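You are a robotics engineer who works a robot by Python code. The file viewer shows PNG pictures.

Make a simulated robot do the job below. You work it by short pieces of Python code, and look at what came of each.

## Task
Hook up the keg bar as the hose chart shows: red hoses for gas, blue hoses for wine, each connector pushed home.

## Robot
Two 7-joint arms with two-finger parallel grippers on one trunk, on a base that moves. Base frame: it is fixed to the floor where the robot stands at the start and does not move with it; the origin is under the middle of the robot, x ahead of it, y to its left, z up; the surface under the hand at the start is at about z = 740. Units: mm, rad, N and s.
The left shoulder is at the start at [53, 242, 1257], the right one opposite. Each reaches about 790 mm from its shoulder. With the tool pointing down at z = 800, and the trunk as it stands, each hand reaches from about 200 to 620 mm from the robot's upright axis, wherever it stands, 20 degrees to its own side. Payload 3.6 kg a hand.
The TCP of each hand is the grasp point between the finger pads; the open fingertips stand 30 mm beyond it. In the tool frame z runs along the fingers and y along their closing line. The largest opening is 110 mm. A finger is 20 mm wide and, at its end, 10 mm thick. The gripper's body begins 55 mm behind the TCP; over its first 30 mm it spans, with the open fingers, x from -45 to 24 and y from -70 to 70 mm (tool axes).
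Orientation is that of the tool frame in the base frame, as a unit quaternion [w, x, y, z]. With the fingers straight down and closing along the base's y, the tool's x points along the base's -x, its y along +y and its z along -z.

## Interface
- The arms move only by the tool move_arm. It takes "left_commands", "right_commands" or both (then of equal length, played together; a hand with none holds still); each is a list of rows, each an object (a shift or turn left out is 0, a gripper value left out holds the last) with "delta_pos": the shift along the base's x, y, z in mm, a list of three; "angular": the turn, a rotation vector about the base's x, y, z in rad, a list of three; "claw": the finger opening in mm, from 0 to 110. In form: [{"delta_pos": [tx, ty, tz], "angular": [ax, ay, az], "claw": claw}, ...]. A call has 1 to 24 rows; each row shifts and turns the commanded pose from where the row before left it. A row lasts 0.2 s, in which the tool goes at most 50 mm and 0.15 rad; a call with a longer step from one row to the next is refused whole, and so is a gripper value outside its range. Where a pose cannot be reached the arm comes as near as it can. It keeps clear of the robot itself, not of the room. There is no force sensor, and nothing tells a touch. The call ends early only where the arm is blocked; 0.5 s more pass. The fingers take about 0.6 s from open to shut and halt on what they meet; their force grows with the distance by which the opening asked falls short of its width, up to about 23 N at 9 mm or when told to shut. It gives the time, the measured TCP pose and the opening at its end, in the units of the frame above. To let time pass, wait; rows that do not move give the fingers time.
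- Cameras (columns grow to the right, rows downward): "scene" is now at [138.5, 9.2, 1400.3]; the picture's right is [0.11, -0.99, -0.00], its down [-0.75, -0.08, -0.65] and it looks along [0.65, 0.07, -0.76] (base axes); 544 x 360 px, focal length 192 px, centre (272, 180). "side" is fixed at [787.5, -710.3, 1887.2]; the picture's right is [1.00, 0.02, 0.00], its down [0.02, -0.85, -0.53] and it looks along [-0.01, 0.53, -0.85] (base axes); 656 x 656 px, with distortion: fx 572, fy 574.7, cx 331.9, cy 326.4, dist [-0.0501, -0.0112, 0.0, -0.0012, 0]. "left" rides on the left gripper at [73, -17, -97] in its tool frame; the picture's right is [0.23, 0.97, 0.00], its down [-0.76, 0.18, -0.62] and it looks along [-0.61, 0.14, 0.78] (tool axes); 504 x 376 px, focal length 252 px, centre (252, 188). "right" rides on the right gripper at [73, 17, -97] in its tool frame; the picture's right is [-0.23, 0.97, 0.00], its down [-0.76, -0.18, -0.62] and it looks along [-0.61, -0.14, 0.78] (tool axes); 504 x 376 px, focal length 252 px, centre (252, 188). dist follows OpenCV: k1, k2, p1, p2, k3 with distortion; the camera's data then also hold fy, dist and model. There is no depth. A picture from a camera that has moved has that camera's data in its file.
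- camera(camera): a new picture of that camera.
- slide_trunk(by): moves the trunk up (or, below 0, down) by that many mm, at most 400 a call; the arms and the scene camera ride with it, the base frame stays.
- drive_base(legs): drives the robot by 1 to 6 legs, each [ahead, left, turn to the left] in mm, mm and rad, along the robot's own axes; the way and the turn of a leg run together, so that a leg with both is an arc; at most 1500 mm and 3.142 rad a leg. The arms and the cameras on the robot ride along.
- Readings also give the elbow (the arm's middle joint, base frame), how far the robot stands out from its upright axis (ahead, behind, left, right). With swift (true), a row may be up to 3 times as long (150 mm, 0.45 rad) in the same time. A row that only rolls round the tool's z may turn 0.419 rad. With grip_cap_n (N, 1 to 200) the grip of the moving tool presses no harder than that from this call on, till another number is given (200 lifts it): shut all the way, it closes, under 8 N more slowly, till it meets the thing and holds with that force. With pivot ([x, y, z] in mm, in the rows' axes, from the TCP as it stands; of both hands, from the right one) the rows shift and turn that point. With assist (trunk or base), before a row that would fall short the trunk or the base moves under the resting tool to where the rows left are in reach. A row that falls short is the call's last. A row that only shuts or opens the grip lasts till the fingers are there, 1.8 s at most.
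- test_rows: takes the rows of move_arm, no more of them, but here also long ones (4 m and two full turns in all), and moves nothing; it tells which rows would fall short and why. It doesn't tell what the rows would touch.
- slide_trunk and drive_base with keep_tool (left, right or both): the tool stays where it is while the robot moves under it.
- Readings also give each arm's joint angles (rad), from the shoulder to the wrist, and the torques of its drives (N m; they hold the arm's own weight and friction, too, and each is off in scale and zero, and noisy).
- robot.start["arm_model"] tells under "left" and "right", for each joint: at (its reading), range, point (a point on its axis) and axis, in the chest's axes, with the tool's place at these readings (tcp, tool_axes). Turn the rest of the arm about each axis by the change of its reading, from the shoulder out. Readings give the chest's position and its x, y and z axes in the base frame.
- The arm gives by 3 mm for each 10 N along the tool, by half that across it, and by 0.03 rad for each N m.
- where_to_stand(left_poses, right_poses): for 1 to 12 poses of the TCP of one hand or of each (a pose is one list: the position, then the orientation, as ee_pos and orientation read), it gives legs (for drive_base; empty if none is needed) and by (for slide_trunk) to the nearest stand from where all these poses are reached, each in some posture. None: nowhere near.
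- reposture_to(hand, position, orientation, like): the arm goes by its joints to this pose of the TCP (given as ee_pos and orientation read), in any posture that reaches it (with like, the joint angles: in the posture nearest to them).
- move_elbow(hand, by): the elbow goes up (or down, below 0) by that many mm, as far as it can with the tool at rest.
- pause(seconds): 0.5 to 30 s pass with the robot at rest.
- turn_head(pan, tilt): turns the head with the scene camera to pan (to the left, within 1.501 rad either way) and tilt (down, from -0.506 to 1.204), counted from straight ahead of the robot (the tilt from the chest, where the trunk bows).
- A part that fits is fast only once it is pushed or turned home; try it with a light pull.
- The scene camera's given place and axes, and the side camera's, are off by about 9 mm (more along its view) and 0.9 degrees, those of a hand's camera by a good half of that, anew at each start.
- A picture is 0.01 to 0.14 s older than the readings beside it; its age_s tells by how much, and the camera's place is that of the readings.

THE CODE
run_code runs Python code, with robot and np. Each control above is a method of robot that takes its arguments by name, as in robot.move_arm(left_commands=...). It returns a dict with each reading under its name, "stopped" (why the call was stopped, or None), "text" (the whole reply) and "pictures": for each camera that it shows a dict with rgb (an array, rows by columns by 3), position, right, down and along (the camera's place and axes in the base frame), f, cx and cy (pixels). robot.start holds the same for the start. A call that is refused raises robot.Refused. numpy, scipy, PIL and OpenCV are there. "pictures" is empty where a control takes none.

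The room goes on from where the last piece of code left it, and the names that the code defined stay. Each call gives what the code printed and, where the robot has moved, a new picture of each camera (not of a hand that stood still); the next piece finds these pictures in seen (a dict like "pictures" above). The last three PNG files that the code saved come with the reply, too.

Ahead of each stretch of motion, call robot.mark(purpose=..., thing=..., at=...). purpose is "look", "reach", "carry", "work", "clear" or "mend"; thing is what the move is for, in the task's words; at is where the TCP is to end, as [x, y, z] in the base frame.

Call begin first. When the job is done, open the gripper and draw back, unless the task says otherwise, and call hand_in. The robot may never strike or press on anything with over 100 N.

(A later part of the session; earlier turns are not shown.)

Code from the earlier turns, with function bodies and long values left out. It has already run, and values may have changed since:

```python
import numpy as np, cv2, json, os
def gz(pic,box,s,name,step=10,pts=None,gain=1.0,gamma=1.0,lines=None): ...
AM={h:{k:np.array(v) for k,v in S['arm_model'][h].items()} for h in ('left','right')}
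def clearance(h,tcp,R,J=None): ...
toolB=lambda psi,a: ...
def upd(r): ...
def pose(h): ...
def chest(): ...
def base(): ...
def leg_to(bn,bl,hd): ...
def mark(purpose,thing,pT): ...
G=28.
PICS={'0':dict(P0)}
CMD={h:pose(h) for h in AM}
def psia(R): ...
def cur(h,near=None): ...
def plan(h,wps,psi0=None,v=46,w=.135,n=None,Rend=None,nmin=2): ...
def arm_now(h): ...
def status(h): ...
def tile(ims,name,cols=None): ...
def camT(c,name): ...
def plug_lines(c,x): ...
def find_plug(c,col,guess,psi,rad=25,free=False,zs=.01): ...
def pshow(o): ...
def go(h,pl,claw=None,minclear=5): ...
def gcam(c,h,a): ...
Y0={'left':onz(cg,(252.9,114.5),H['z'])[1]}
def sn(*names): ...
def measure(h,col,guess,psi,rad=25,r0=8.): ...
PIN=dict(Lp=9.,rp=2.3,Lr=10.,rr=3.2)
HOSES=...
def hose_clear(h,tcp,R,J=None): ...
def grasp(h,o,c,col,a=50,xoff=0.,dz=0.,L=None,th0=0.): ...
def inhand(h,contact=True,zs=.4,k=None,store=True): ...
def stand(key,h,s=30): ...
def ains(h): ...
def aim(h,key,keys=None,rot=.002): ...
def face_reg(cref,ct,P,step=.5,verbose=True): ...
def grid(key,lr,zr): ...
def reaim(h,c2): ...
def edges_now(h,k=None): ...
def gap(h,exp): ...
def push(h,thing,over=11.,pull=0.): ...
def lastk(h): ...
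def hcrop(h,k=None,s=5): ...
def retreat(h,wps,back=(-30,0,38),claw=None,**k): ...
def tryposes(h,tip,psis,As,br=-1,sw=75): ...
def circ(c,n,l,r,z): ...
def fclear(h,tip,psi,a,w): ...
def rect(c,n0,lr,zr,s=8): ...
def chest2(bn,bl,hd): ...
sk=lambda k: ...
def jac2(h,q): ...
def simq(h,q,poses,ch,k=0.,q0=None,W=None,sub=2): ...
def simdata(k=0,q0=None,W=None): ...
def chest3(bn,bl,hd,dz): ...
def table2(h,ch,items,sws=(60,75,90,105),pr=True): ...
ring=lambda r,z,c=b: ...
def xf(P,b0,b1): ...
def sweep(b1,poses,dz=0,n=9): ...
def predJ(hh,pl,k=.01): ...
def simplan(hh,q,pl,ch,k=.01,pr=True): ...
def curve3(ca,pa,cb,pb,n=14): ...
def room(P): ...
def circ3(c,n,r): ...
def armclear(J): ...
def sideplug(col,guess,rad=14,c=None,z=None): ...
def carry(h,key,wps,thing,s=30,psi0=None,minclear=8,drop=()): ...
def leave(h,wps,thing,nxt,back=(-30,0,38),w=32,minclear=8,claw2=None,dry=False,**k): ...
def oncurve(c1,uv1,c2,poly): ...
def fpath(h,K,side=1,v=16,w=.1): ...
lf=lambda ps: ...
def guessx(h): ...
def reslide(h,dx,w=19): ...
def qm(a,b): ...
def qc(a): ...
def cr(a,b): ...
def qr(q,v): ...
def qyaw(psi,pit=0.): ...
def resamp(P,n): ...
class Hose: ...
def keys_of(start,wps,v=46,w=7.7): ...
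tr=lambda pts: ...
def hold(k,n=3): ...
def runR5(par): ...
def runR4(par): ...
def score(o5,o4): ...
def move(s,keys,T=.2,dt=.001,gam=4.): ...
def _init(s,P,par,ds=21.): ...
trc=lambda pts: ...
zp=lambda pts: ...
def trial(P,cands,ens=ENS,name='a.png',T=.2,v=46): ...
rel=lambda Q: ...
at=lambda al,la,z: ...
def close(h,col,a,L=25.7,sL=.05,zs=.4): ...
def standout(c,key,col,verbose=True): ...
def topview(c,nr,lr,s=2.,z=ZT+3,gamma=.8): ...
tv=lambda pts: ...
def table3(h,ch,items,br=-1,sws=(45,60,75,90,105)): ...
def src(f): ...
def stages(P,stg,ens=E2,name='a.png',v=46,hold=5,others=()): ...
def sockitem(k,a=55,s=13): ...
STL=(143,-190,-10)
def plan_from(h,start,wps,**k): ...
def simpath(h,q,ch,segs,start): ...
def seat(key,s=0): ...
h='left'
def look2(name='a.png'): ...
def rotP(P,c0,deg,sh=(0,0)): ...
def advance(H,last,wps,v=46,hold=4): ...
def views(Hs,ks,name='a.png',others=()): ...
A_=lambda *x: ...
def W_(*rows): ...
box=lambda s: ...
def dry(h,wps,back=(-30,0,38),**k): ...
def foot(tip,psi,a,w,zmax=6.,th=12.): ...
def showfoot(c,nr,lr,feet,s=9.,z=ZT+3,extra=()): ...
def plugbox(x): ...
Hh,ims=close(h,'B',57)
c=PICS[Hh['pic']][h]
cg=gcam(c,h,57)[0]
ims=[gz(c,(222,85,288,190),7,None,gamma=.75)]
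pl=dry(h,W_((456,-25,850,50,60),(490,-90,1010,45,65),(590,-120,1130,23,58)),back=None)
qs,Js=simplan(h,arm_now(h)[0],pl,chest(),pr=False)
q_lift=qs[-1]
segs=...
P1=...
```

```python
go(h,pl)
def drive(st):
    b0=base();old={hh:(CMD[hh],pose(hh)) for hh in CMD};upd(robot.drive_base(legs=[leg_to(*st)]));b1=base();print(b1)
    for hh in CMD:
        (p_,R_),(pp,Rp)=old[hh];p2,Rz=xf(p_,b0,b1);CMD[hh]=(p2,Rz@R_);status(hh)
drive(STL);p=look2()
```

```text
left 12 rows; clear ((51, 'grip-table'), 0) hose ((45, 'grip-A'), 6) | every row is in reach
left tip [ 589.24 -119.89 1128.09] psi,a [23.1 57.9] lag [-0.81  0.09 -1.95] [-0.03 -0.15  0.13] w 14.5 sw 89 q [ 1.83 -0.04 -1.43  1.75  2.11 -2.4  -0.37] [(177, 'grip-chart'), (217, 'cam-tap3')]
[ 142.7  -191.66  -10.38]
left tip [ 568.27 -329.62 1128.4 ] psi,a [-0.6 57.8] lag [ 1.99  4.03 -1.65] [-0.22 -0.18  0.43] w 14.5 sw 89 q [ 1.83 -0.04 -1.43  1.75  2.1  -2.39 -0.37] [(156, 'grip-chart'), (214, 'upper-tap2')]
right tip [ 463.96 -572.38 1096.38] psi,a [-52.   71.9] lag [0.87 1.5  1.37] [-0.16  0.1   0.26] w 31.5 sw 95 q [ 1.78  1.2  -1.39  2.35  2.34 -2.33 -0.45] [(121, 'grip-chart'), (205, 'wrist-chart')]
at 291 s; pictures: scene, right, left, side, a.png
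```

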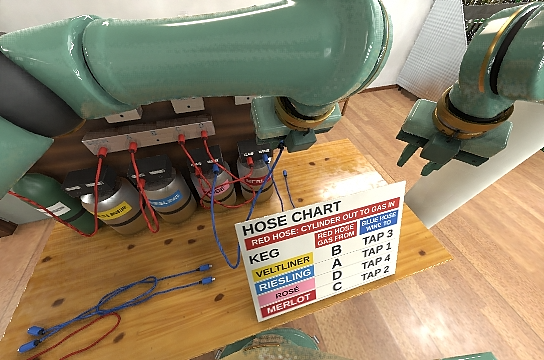

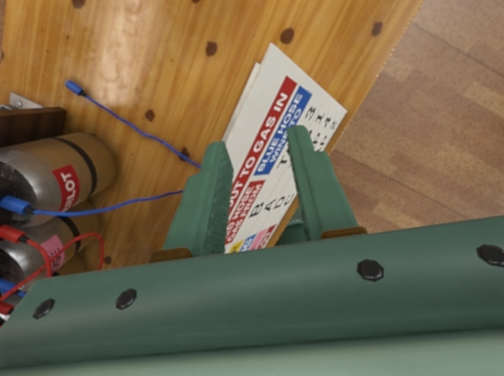

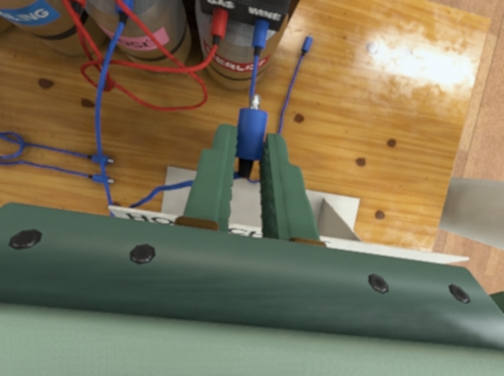

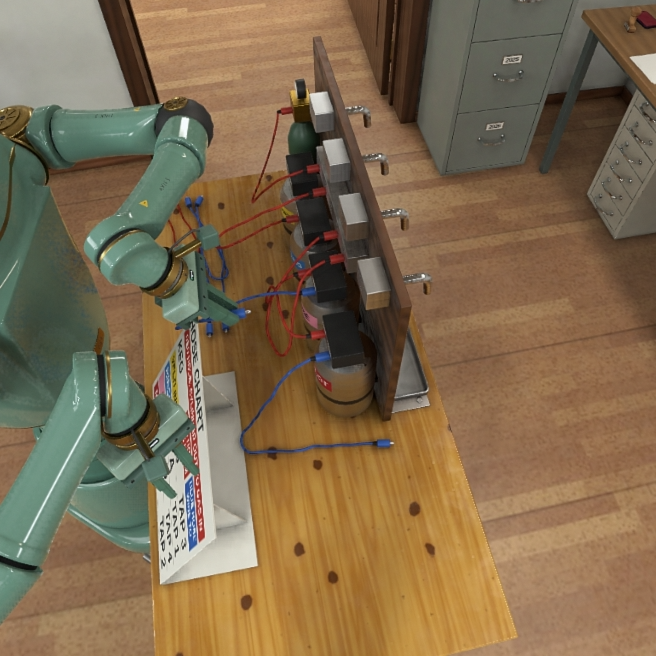

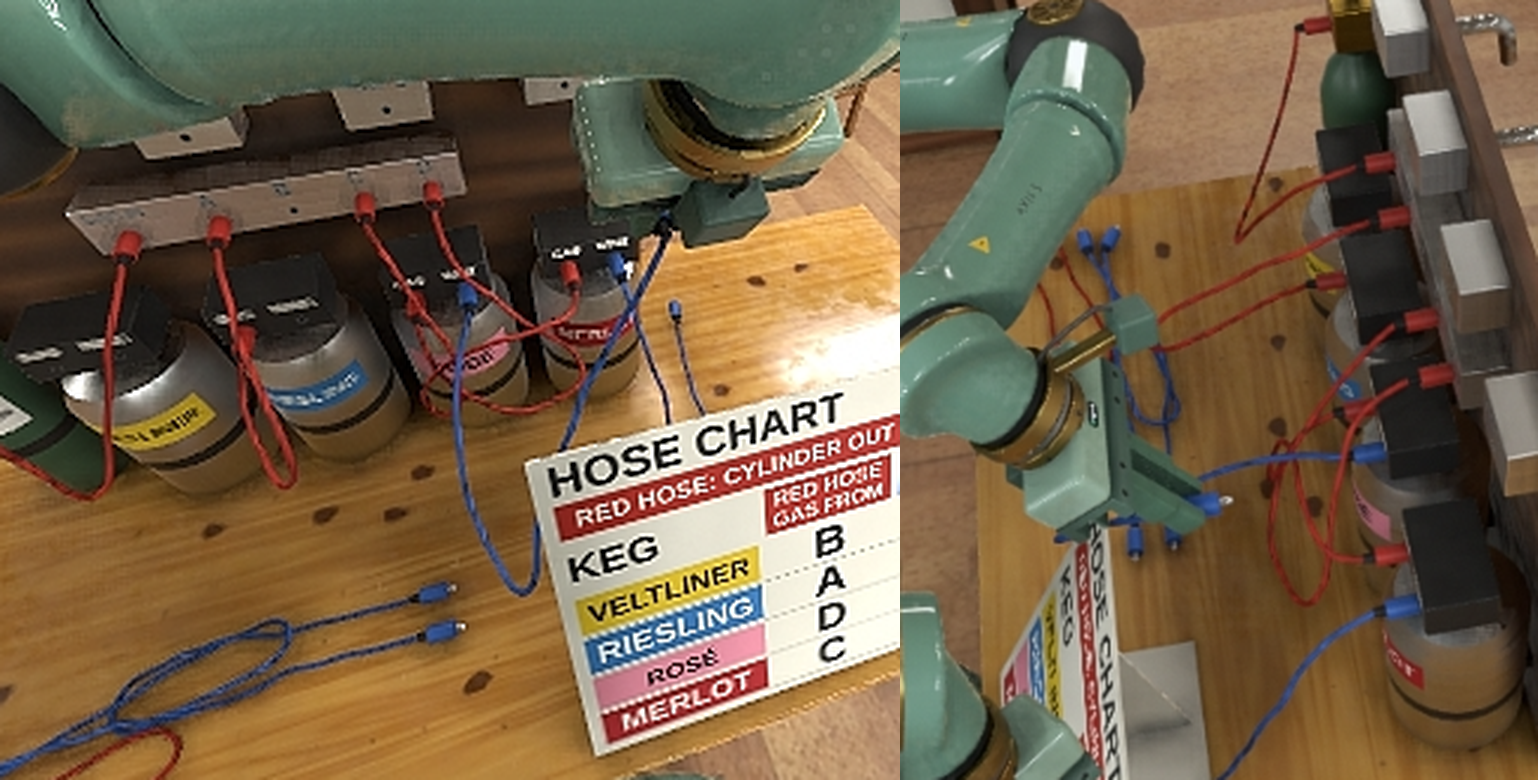

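```python
def resync(hh,lag=(0,0)):
    P,psi,a=cur(hh);pc,Rc=pose(hh);tip=pc+G*Rc[:,2];R_=toolB(psia(Rc)[0],a);P[:2]=tip[:2]-lag;CMD[hh]=(P-G*R_[:,2],R_)
resync('left',(-.7,.4));resync('right')
pl=plan(h,[(stand('T4',h)+[0,-.6,0],-2,57)],psi0=0);simplan(h,arm_now(h)[0],pl,chest());go(h,pl)
im=aim(h,'T4');tile([im],'a.png')
```

```text
sim sw [ 92  96 102 108 111 113] margin 0.38 row 0 joint 2 arm (170, 'tap4') all (58, 'grip-tap4') hose (127, 'grip-D')
left 6 rows; clear ((58, 'grip-tap4'), 5) hose ((127, 'grip-D'), 5) | every row is in reach
left tip [ 730.52 -315.96 1114.32] psi,a [-1.9 57. ] lag [-0.11 -0.74 -1.41] [-0.16  0.01  0.15] w 14.5 sw 113 q [ 1.57 -0.   -1.17  1.32  1.55 -2.23 -1.11] [(58, 'grip-tap4'), (113, 'cam-tap4')]
edge change since grasp [ 0.   0.3 -0.7]
rings ['T4'] cam shift [-0.34  0.46 -0.12] [-0. -0. -0.] res 0.00 sd z 1.39
offset to socket [-30.48  -1.5   -1.81] axis [-1.85 -0.02]
at 293 s; pictures: scene, left, side, a.png
```

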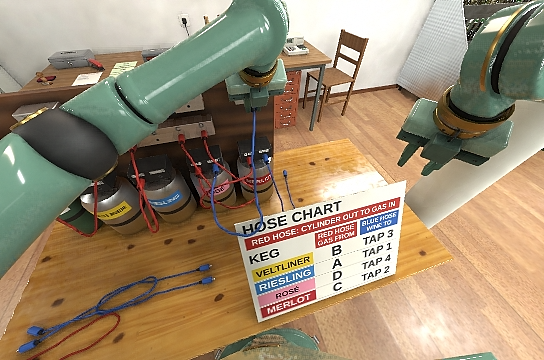

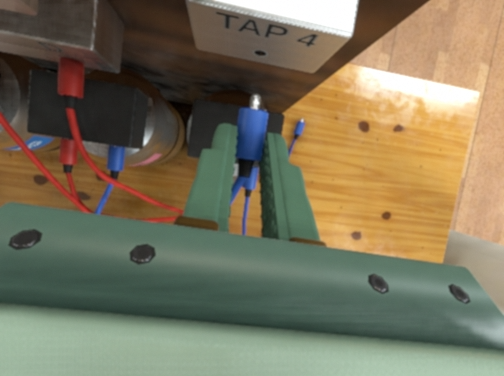

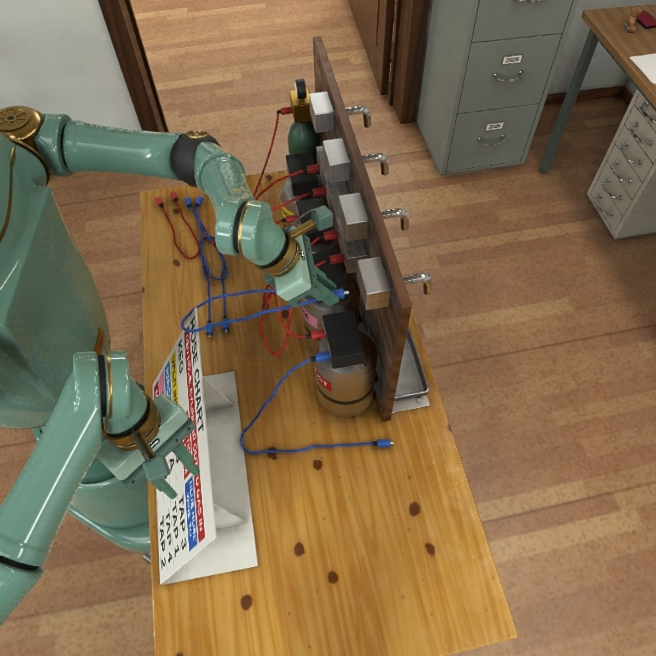

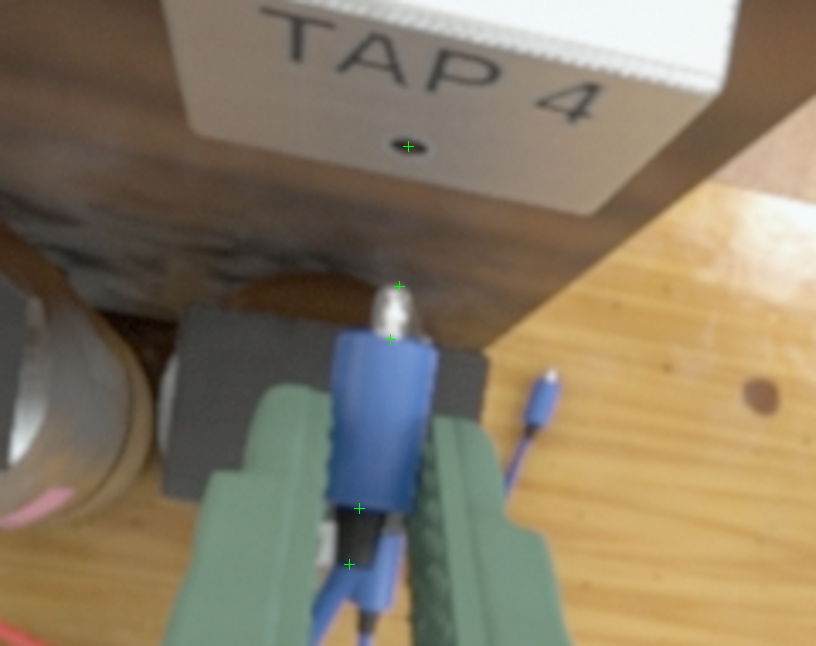

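```python
Hh['err']=A_(-30.48,-.7,-1.5)
ims=push(h,'blue hose connector into the TAP 4 socket');status(h)
standout(Hh['cnow'],'T4','B')
```

```text
front-socket [-4.57 -0.46  0.35] match 0.94 force [10.5 -2.9  2.2] lag [-5.6 -0.  -0.8] slip [ 0.3 -0.1 -0. ]
front-socket [-0.02 -0.37  0.11] match 0.88 force [23.5 -7.6  3.9] lag [-11.2  -0.3  -1. ] slip [ 0.1 -0.3 -0.2]
front-socket [-0.14 -0.23  0.41] match 0.90 force [ 1.5 -1.4 -1.1] lag [-1.8  0.6 -1.3] slip [ 0.1 -0.2 -0.3]
left tip [ 759.29 -313.95 1115.92] psi,a [-1.9 57. ] lag [-1.82  0.58 -1.31] [-0.16  0.01  0.15] w 14.5 sw 114 q [ 1.58 -0.03 -1.14  1.18  1.47 -2.12 -1.26] [(21, 'grip-plugT4'), (102, 'wrist-plugT4')]
T4 [26.09 35.62]
at 296 s; pictures: scene, left, side, a.png
```

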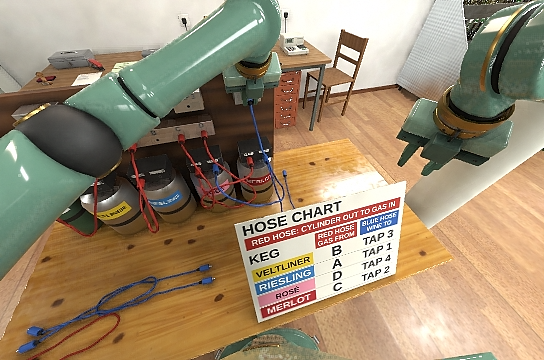

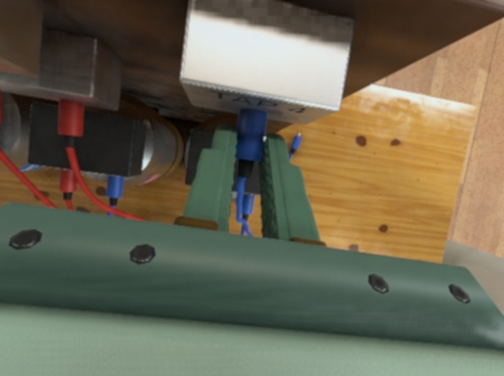

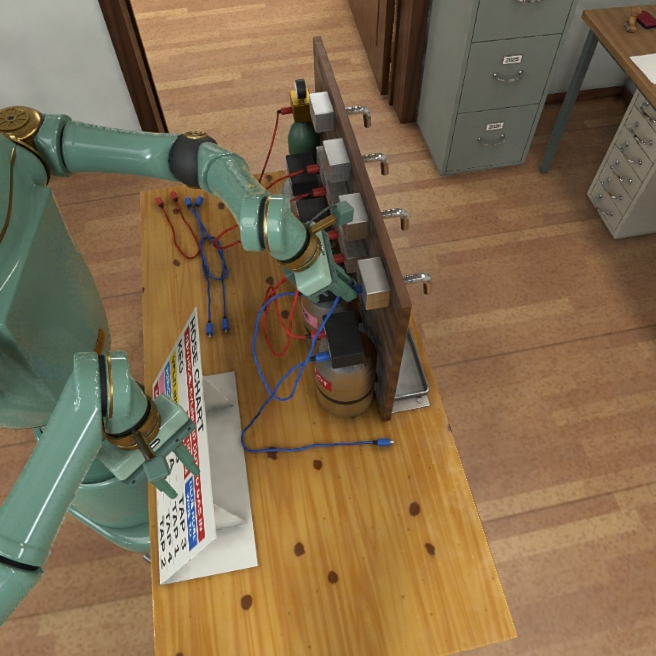

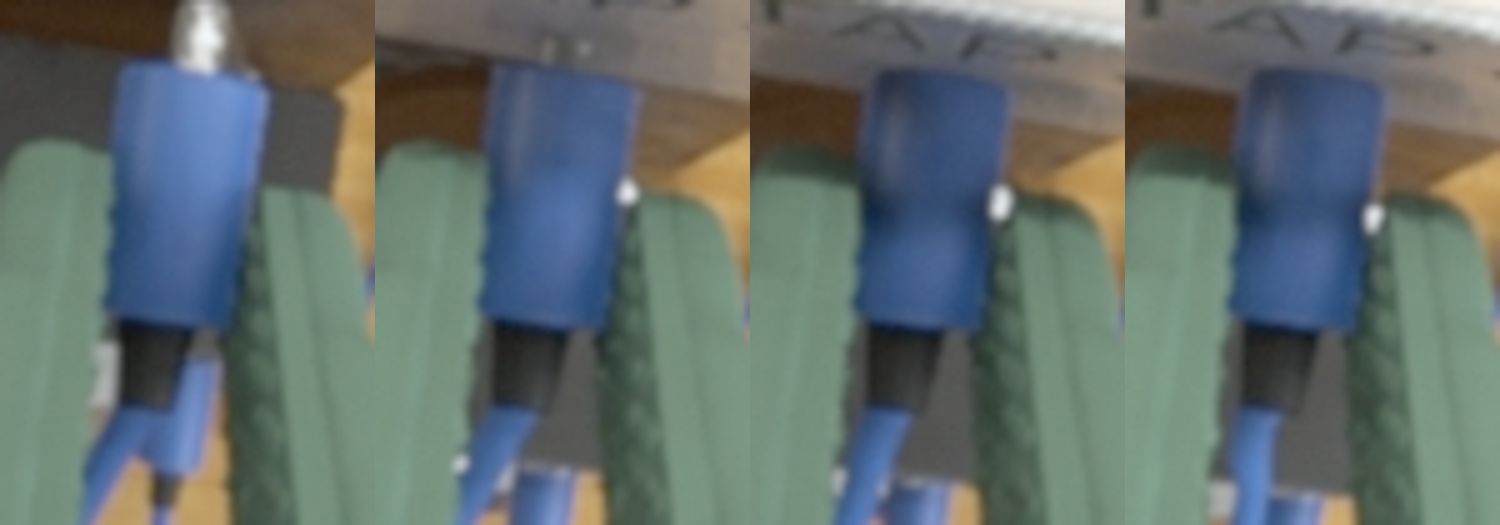

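```python
IL=[('B1a',(484,328,750),60,57),('mid',(560,100,1060),30,57),sockitem('W2'),sockitem('W1'),('R1',(417,361,750),102,57),sockitem('G1'),sockitem('B'),sockitem('T1'),('B1b',(480,235,750),100,57)]
IR=[('B3f',(518,-90,750),-91,57),('B3n',(478,-95,750),-91,57),('B3n2',(500,-30,750),-110,57),('mid',(500,60,1010),-30,60),sockitem('W1'),sockitem('T3'),('B4t',(807,-447,750),5,57),sockitem('T2')]
for st in [(140,-60,8),(130,-100,12)]:
    print(st);table3('left',chest3(*st,-30),IL);table3('right',chest3(*st,-30),IR)
```

```text
(140, -60, 8)
B1a   d393  |                   | m 0.24  139 table | m 0.59  139 table | m 0.59  139 table | m 0.59  139 table
mid   d326  | m 0.32  283 tap2  | m 0.32  283 tap2  | m 0.32  283 tap2  | m 0.32  271 reg   |                  
W2    d480  | m 0.28  134 plugA | m 0.38  134 plugA | m 0.45  134 plugA | m 0.49  134 plugA | m 0.49  134 plugA
W1    d431  | m 0.16  134 plugI | m 0.38  134 plugI | m 0.64  134 plugI | m 0.77  134 plugI | m 0.77  134 plugI
R1    d406  |                   | m 0.28  139 table | m 0.65  139 table | m 0.66  139 table | m 0.61  139 table
G1    d425  | m 0.11  145 tap1  | m 0.35  145 tap1  | m 0.63  145 tap1  | m 0.74  145 tap1  | m 0.74  145 tap1 
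B     d535  | m 0.21   99 tap2  | m 0.28   99 tap2  | m 0.32   99 tap2  | m 0.34   99 tap2  | m 0.32   99 tap2 
T1    d482  | m 0.23  145 tap1  | m 0.48  145 tap1  | m 0.75  145 tap1  | m 0.87  145 tap1  | m 0.84  145 tap1 
B1b   d450  | m 0.01  139 table | m 0.22  139 table | m 0.47  139 table | m 0.74  139 table | m 0.53  139 table
B3f   d520  | m 0.01  100 chart | m 0.21   71 chart | m 0.32   41 chart | m 0.39    8 chart | m 0.43  -26 chart
B3n   d496  |                   | m 0.18   73 chart | m 0.33   39 chart | m 0.41    5 chart | m 0.46  -29 chart
B3n2  d565  |                   | m 0.06   76 chart | m 0.13   49 chart | m 0.18   23 chart | m 0.21    3 chart
mid   d442  | m 0.03  259 chart | m 0.11  233 chart | m 0.15  198 chart | m 0.18  155 chart |                  
W1    d540  | m 0.07  134 plugI | m 0.14  134 plugI | m 0.20  134 plugI | m 0.22  122 chart | m 0.23   88 chart
T3    d432  | m 0.15  145 tap3  | m 0.41  145 tap3  | m 0.70  145 tap3  | m 0.77  145 tap3  | m 0.77  145 tap3 
B4t   d566  | m 0.13   43 chart | m 0.23   27 chart | m 0.23    9 chart | m 0.19  -10 chart | m 0.13  -28 chart
T2    d498  | m 0.36  145 tap2  | m 0.56  145 tap2  | m 0.60  145 tap2  | m 0.61  145 tap2  | m 0.58  145 tap2 
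(130, -100, 12)
B1a   d417  | m 0.01  139 table | m 0.29  139 table | m 0.64  139 table | m 0.70  139 table | m 0.70  139 table
mid   d336  | m 0.34  283 tap2  | m 0.36  283 tap2  | m 0.36  283 tap2  | m 0.36  283 tap2  | m 0.16  283 tap2 
W2    d488  | m 0.28  134 plugA | m 0.39  134 plugA | m 0.46  134 plugA | m 0.49  134 plugA | m 0.49  134 plugA
W1    d453  | m 0.16  134 plugI | m 0.39  134 plugI | m 0.65  134 plugI | m 0.87  134 plugI | m 0.87  134 plugI
R1    d432  | m 0.03  139 table | m 0.32  139 table | m 0.69  139 table | m 0.78  139 table | m 0.71  139 table
G1    d451  | m 0.12  145 tap1  | m 0.36  145 tap1  | m 0.64  145 tap1  | m 0.87  145 tap1  | m 0.87  145 tap1 
B     d543  | m 0.20   99 tap2  | m 0.27   99 tap2  | m 0.31   99 tap2  | m 0.32   99 tap2  | m 0.31   99 tap2 
T1    d507  | m 0.24  145 tap1  | m 0.49  145 tap1  | m 0.75  145 tap1  | m 0.81  145 tap1  | m 0.79  145 tap1 
B1b   d466  | m 0.03  139 table | m 0.25  139 table | m 0.51  139 table | m 0.79  139 table | m 0.60  139 table
B3f   d538  | m 0.02   90 chart | m 0.20   65 chart | m 0.28   38 chart | m 0.34    7 chart | m 0.37  -22 chart
B3n   d515  | m 0.01   96 chart | m 0.19   67 chart | m 0.29   36 chart | m 0.36    5 chart | m 0.41  -26 chart
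B3n2  d584  |                   | m 0.01   67 chart | m 0.06   48 chart | m 0.10   31 chart | m 0.12   19 chart
mid   d470  | m 0.00  255 chart | m 0.07  229 chart | m 0.12  195 chart | m 0.14  154 chart |                  
W1    d561  | m 0.03  134 plugI | m 0.09  134 plugI | m 0.14  134 plugI | m 0.16  121 chart | m 0.16   94 chart
T3    d437  | m 0.16  145 tap3  | m 0.41  145 tap3  | m 0.71  145 tap3  | m 0.80  145 tap3  | m 0.80  145 tap3 
B4t   d552  | m 0.29   45 keg4  | m 0.63   34 chart | m 0.53   14 chart | m 0.43   -9 chart | m 0.33  -32 chart
T2    d512  | m 0.36  145 tap2  | m 0.53  145 tap2  | m 0.57  145 tap2  | m 0.58  145 tap2  | m 0.55  145 tap2
at 296 s; pictures: none, as the robot has not moved
```

```python
ST4=(135,-10,4)
table3('left',chest3(*ST4,-30),IL);table3('right',chest3(*ST4,-30),IR)
pl=leave(h,W_((660,-250,1175,8,57)),'x','y',dry=True);qs,Js=simplan(h,arm_now(h)[0],pl,chest(),pr=False)
sweep(ST4,{'left':(pl[-1][0],pl[-1][1],Js[-1]),'right':(*CMD['right'],arm_now('right')[1])},n=6);print(leg_to(*ST4))
```

```text
B1a   d383  |                   | m 0.19  139 table | m 0.50  139 table | m 0.55  139 table | m 0.55  139 table
mid   d340  | m 0.37  283 tap2  | m 0.37  283 tap2  | m 0.37  277 reg   | m 0.33  241 reg   |                  
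W2    d494  | m 0.23  134 plugA | m 0.32  134 plugA | m 0.38  134 plugA | m 0.42  134 plugA | m 0.42  134 plugA
W1    d430  | m 0.18  134 plugI | m 0.40  134 plugI | m 0.64  134 plugI | m 0.77  134 plugI | m 0.77  134 plugI
R1    d394  |                   | m 0.23  139 table | m 0.56  139 table | m 0.60  139 table | m 0.52  139 table
G1    d419  | m 0.12  145 tap1  | m 0.36  145 tap1  | m 0.63  145 tap1  | m 0.71  145 tap1  | m 0.71  145 tap1 
B     d548  | m 0.15   99 tap2  | m 0.22   99 tap2  | m 0.26   99 tap2  | m 0.27   99 tap2  | m 0.26   99 tap2 
T1    d477  | m 0.25  145 tap1  | m 0.50  145 tap1  | m 0.76  145 tap1  | m 0.85  145 tap1  | m 0.81  145 tap1 
B1b   d451  | m 0.00  139 table | m 0.21  139 table | m 0.44  139 table | m 0.70  139 table | m 0.50  139 table
B3f   d507  | m 0.02  105 chart | m 0.21   74 chart | m 0.40   41 chart | m 0.47    6 chart | m 0.51  -21 chart
B3n   d481  |                   | m 0.18   75 chart | m 0.37   38 chart | m 0.49    3 chart | m 0.51  -22 chart
B3n2  d550  | m 0.01  102 plugG | m 0.14   86 chart | m 0.22   53 chart | m 0.27   24 chart | m 0.30    3 chart
mid   d411  | m 0.11  271 chart | m 0.19  243 chart | m 0.24  203 chart | m 0.26  155 chart |                  
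W1    d523  | m 0.13  134 plugI | m 0.21  134 plugI | m 0.27  134 plugI | m 0.30  121 chart | m 0.30   84 chart
T3    d442  | m 0.13  145 tap3  | m 0.39  145 tap3  | m 0.69  145 tap3  | m 0.82  145 tap3  | m 0.82  145 chart
B4t   d597  | m 0.09   16 chart | m 0.25    9 chart | m 0.16    0 chart | m 0.10   -8 chart | m 0.09  -16 chart
T2    d493  | m 0.34  145 tap2  | m 0.57  145 tap2  | m 0.64  145 tap2  | m 0.65  145 tap2  | m 0.62  145 tap2 
left 5 rows; clear ((40, 'grip-plugT4'), 0) hose ((149, 'upper-A'), 2) | every row is in reach
sim sw [114 113 108 100  95] margin 0.32 row 3 joint 6 arm (167, 'tap4') all (40, 'grip-plugT4') hose (153, 'grip-D')
[ 143. -192.  -10.]  | [ 660. -250. 1175.] (125, 'grip-plugT4') (164, 'grip-D') | [ 464. -572. 1095.] (120, 'grip-chart') (345, 'grip-C')
[ 145. -155.   -8.]  | [ 664. -188. 1175.] (135, 'grip-tap3') (150, 'grip-C') | [ 485. -519. 1095.] (120, 'grip-chart') (294, 'grip-C')
[ 145. -119.   -5.]  | [ 665. -125. 1175.] (130, 'grip-tap3') (143, 'grip-C') | [ 503. -465. 1095.] (120, 'grip-chart') (247, 'grip-C')
[144. -82.  -2.]  | [ 664.  -62. 1175.] (134, 'grip-tap3') (142, 'grip-A') | [ 518. -411. 1095.] (120, 'grip-chart') (205, 'grip-C')
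[140. -46.   1.]  | [ 658.   -0. 1175.] (133, 'grip-tap2') (140, 'grip-A') | [ 531. -355. 1095.] (120, 'grip-chart') (170, 'grip-C')
[135. -10.   4.]  | [ 650.   62. 1175.] (139, 'grip-tap2') (148, 'grip-A') | [ 540. -299. 1095.] (121, 'grip-chart') (147, 'grip-C')
[-18.2398217815385, 181.48982266647346, 0.2509458887903838]
at 296 s; pictures: scene, side
```

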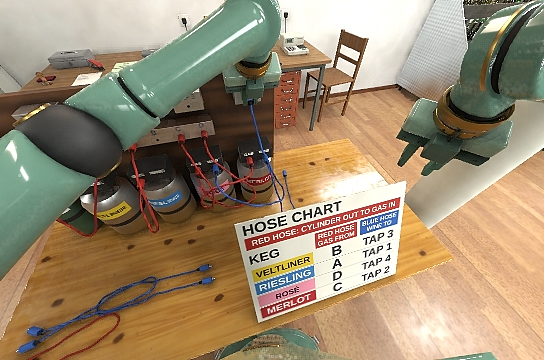

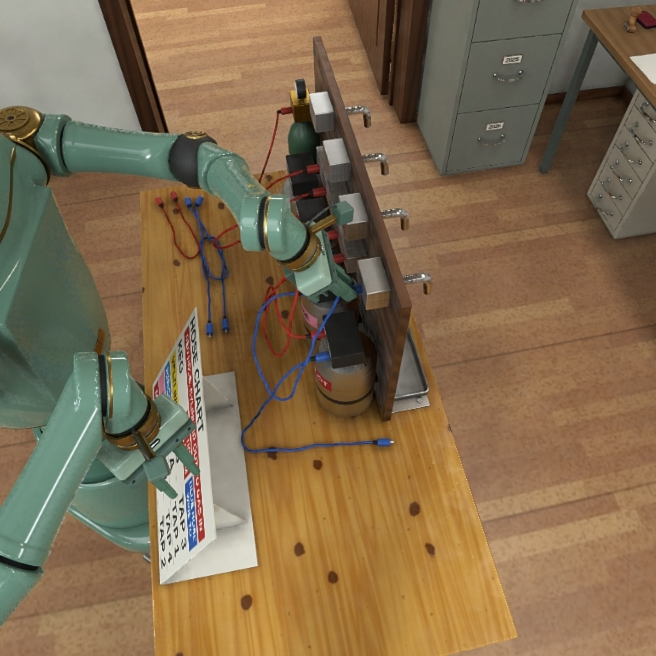

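```python
leave(h,W_((660,-250,1175,8,57)),'blue hose connector in the TAP 4 socket',None,w=28)
mark('reach','next blue hose connector',A_(484,328,750)-G*toolB(60,57)[:,2])
drive(ST4);resync('left');resync('right')
p=look2();cs=camT(p['scene'],'scene');tile([topview(cs,(320,700),(-300,410),s=2.)],'b.png')
```

```text
left 5 rows; clear ((40, 'grip-plugT4'), 0) hose ((149, 'upper-A'), 2) | every row is in reach
sim sw [114 113 108 100  95] margin 0.32 row 3 joint 6 arm (167, 'tap4') all (40, 'grip-plugT4') hose (153, 'grip-D')
left tip [ 659.47 -248.97 1171.25] psi,a [ 7.9 56.9] lag [-0.59  1.12 -3.78] [-0.17 -0.15 -0.09] w 29.1 sw 91 q [ 1.88  0.2  -1.38  1.69  2.13 -2.42 -0.52] [(123, 'grip-plugT4'), (204, 'cam-tap3')]
(208, 'tap2')
[137.34  -9.59   4.23]
left tip [ 648.54   62.91 1172.4 ] psi,a [22.5 57. ] lag [-3.99 -1.47 -2.58] [-0.05  0.03 -0.15] w 29.1 sw 91 q [ 1.88  0.2  -1.38  1.69  2.13 -2.42 -0.52] [(140, 'grip-tap2'), (211, 'cam-tap1')]
right tip [ 541.49 -296.37 1096.3 ] psi,a [-37.5  71.8] lag [-2.68  0.71  1.27] [-0.24 -0.07 -0.09] w 31.5 sw 96 q [ 1.8   1.2  -1.39  2.35  2.36 -2.33 -0.44] [(122, 'grip-chart'), (194, 'cam-plugT4')]
at 300 s; pictures: scene, right, left, side, a.png, b.png
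```

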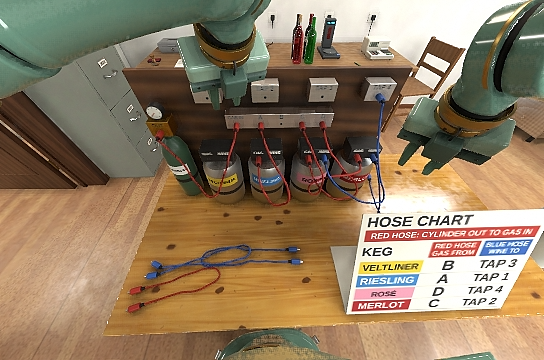

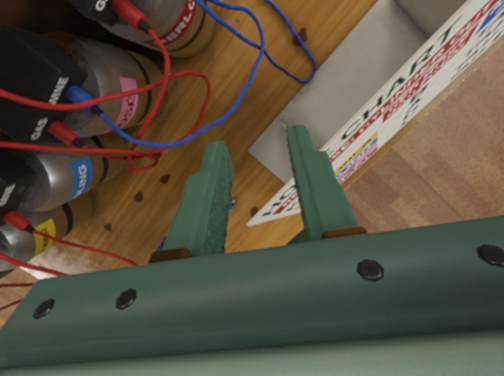

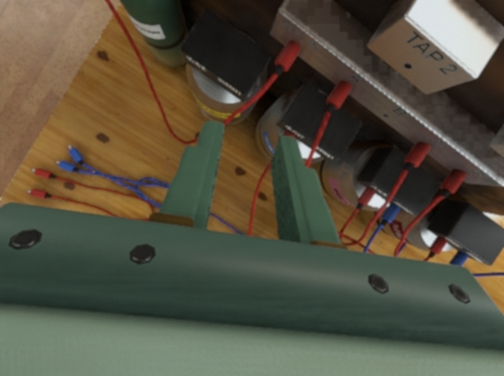

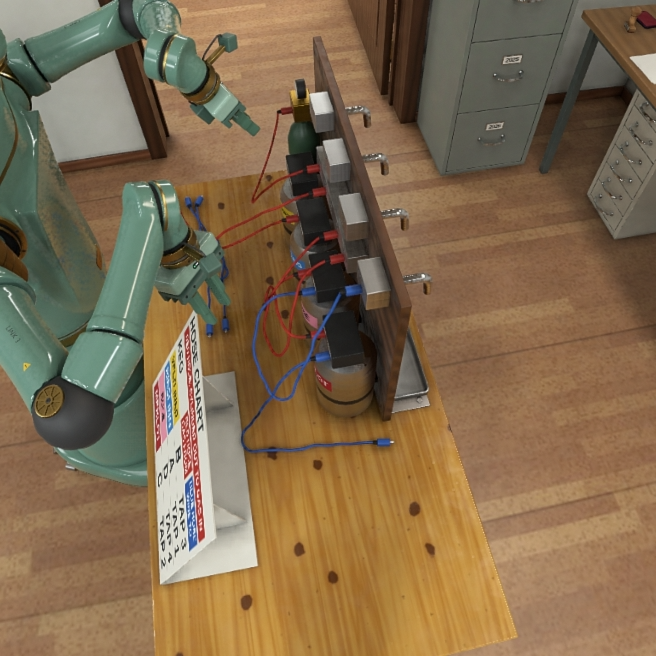

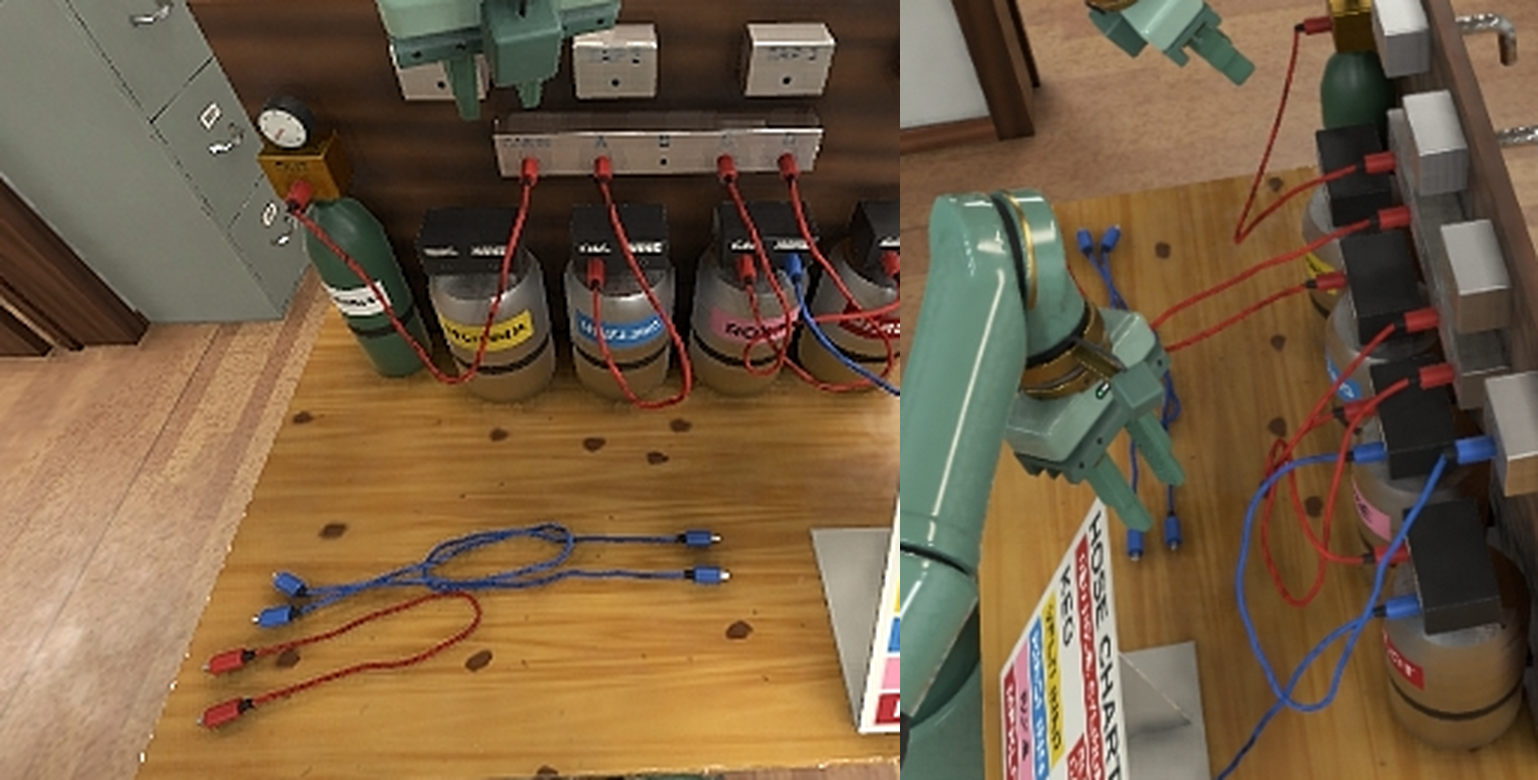

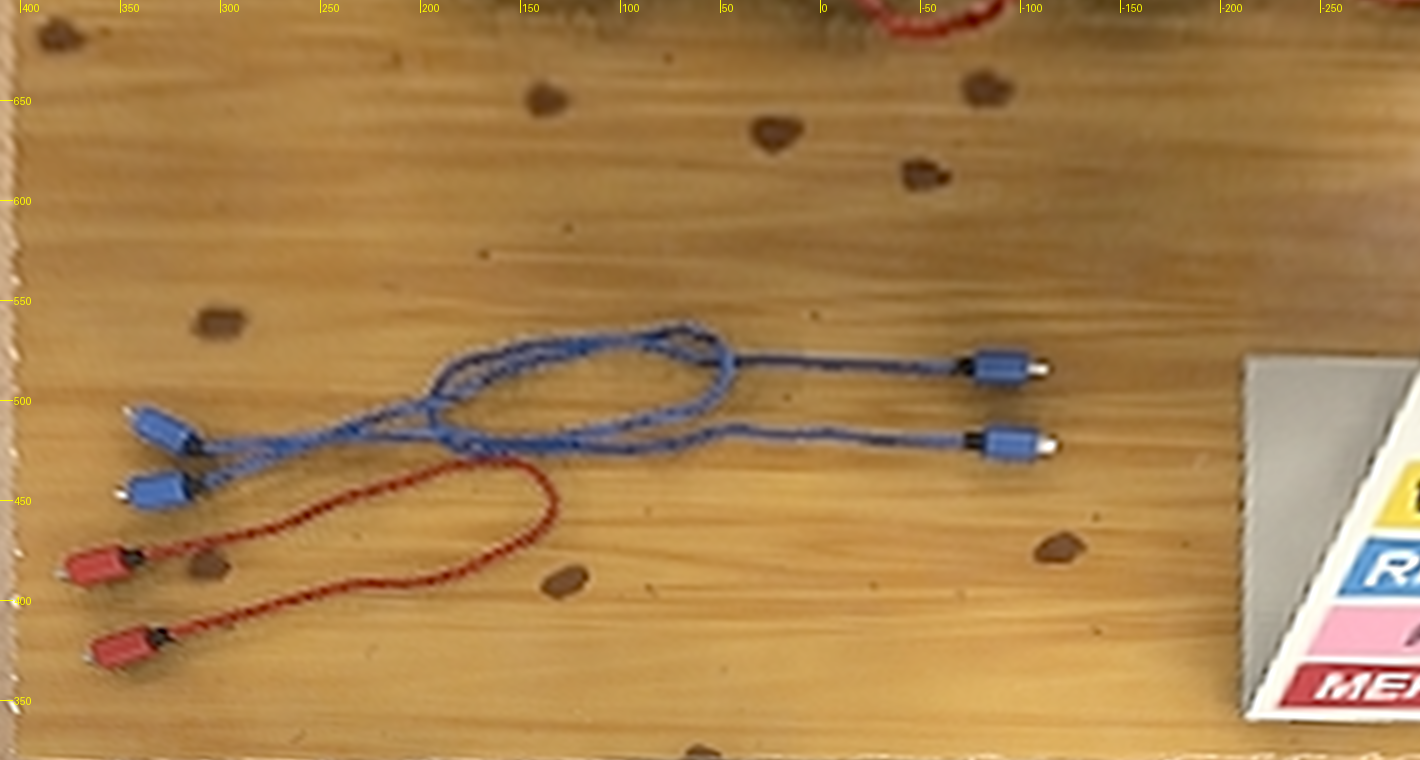

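```python
for hh in CMD: CMD[hh]=pose(hh)
def drive(st):
    upd(robot.drive_base(legs=[leg_to(*st)]));print(base())
    for hh in CMD: CMD[hh]=pose(hh);status(hh)
p=sn('scene','side','left','right');cs,cd,cl_,cr_=[camT(p[k],k) for k in('scene','side','left','right')]
tile([gz(cl_,(50,135,180,205),9,None,step=20,gamma=.8),gz(cs,(135,238,265,308),9,None,step=20,gamma=.8)],'a.png',cols=1)
tile([gz(cs,(300,85,410,225),6,None,step=10),gz(cd,(235,275,365,460),4.6,None,step=10)],'b.png')
```

```text
at 300 s; pictures: a.png, b.png
```

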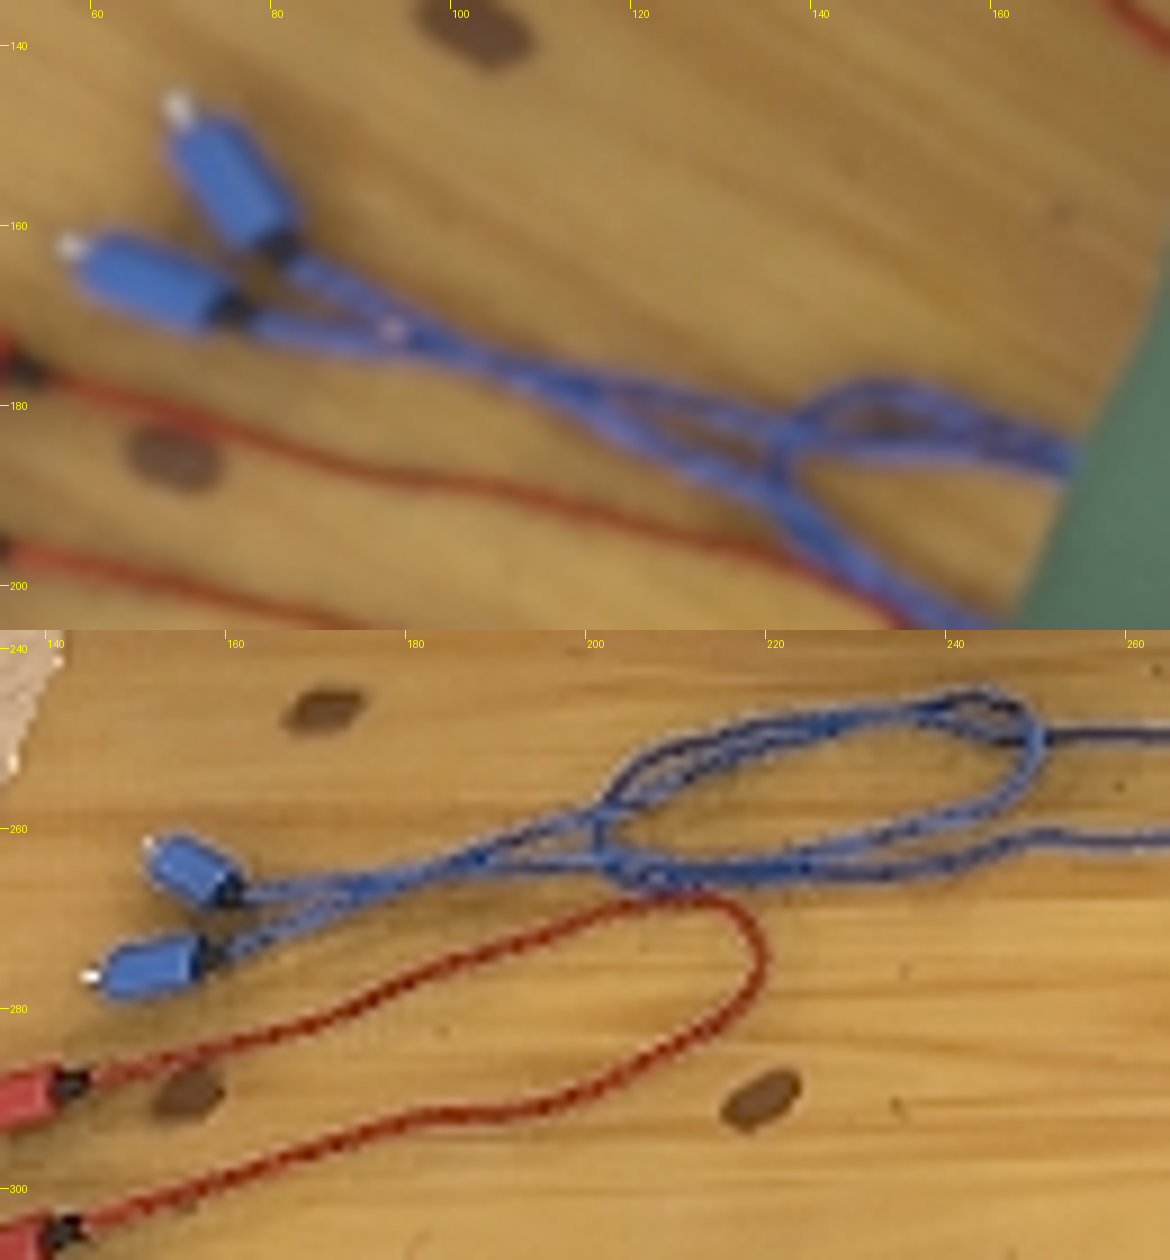

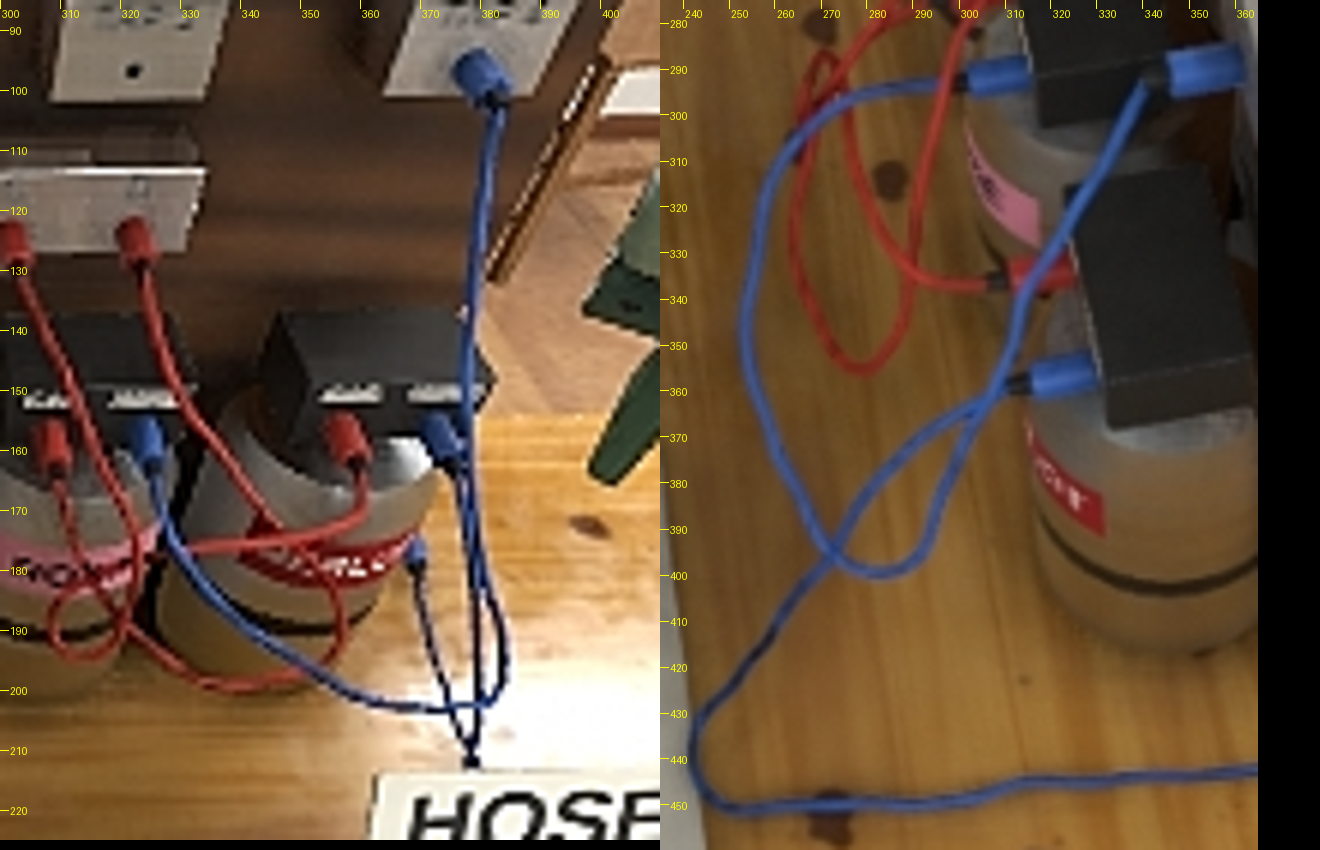

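```python
P3=curve3(cs,[(325.5,163),(329,174),(337,186),(349,195),(360,202),(373,203),(382,201),(384,193),(380,175),(378,150),(379,130),(382,105)],cd,[(299,293),(280,295),(266,303),(257,320),(253.5,345),(258,372),(268,391),(280,399.5),(291,396),(297,380),(308,358),(314,338),(326,320),(340,295)],n=16)
HOSES['P3']=P3;print(P3.round().tolist())
pl=dry(h,W_((560,220,1050,45,57),(478,308,815,62,57)),back=None)
```

```text
[[687.0, -186.0, 960.0], [651.0, -185.0, 962.0], [618.0, -195.0, 955.0], [599.0, -214.0, 945.0], [584.0, -250.0, 924.0], [579.0, -283.0, 911.0], [581.0, -320.0, 906.0], [594.0, -349.0, 891.0], [628.0, -371.0, 886.0], [649.0, -359.0, 915.0], [668.0, -345.0, 948.0], [683.0, -333.0, 982.0], [699.0, -323.0, 1021.0], [717.0, -317.0, 1050.0], [730.0, -314.0, 1077.0], [743.0, -312.0, 1109.0]]
sim sw [89 87 84 83 82 82 82 82 83 83 83 83 83] margin 0.19 row 8 joint 4 arm (204, 'table') all (99, 'grip-table') hose (127, 'grip-IN')
left 13 rows; clear ((99, 'grip-table'), 12) hose ((127, 'grip-IN'), 6) | every row is in reach
at 300 s; pictures: scene, side
```

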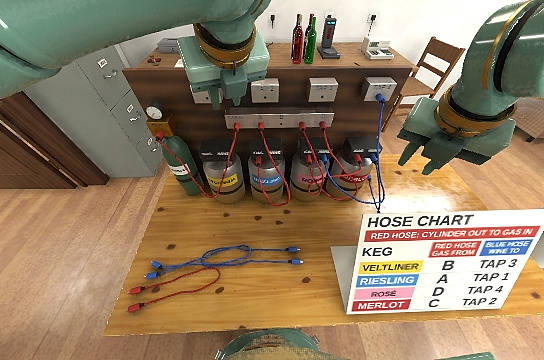

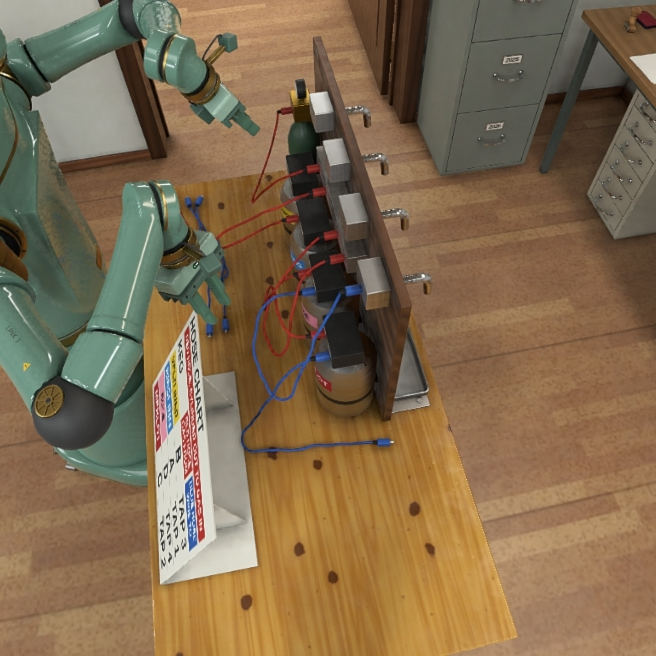

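```python
pl=plan(h,W_((560,200,1050,48,57),(476,285,812,72,57)));go(h,pl,claw=28.)
o,c=measure(h,'B',[485,328],60,r0=7.5)
gz(c,(150,30,380,245),5,'a.png',step=20,lines=plug_lines(c,o['x']))
ob=find_plug(c,'B',A_(455,333),97,rad=12,free=True);print(pshow(ob))
```

```text
left 12 rows; clear ((96, 'grip-table'), 11) hose ((122, 'grip-IN'), 6) | every row is in reach
left tip [476.94 284.91 811.89] psi,a [72.  57.1] lag [ 0.97 -0.06 -0.08] [-0.07  0.08 -0.  ] w 29.1 sw 81 q [ 1.34  0.68 -2.03  2.08  1.49 -2.11  0.39] [(96, 'grip-table'), (163, 'wrist-table')]
found P [483.77 326.7  749.94] psi 62.6 pit -0.0 r 8.22 L 25.85 n [13, 13, 11, 2] rms 0.24
P [454.92 329.04 749.2 ] psi 97.5 pit -0.0 r 8.29 L 25.75 n [13, 13, 11, 2] rms 0.24
at 303 s; pictures: scene, left, side, a.png
```

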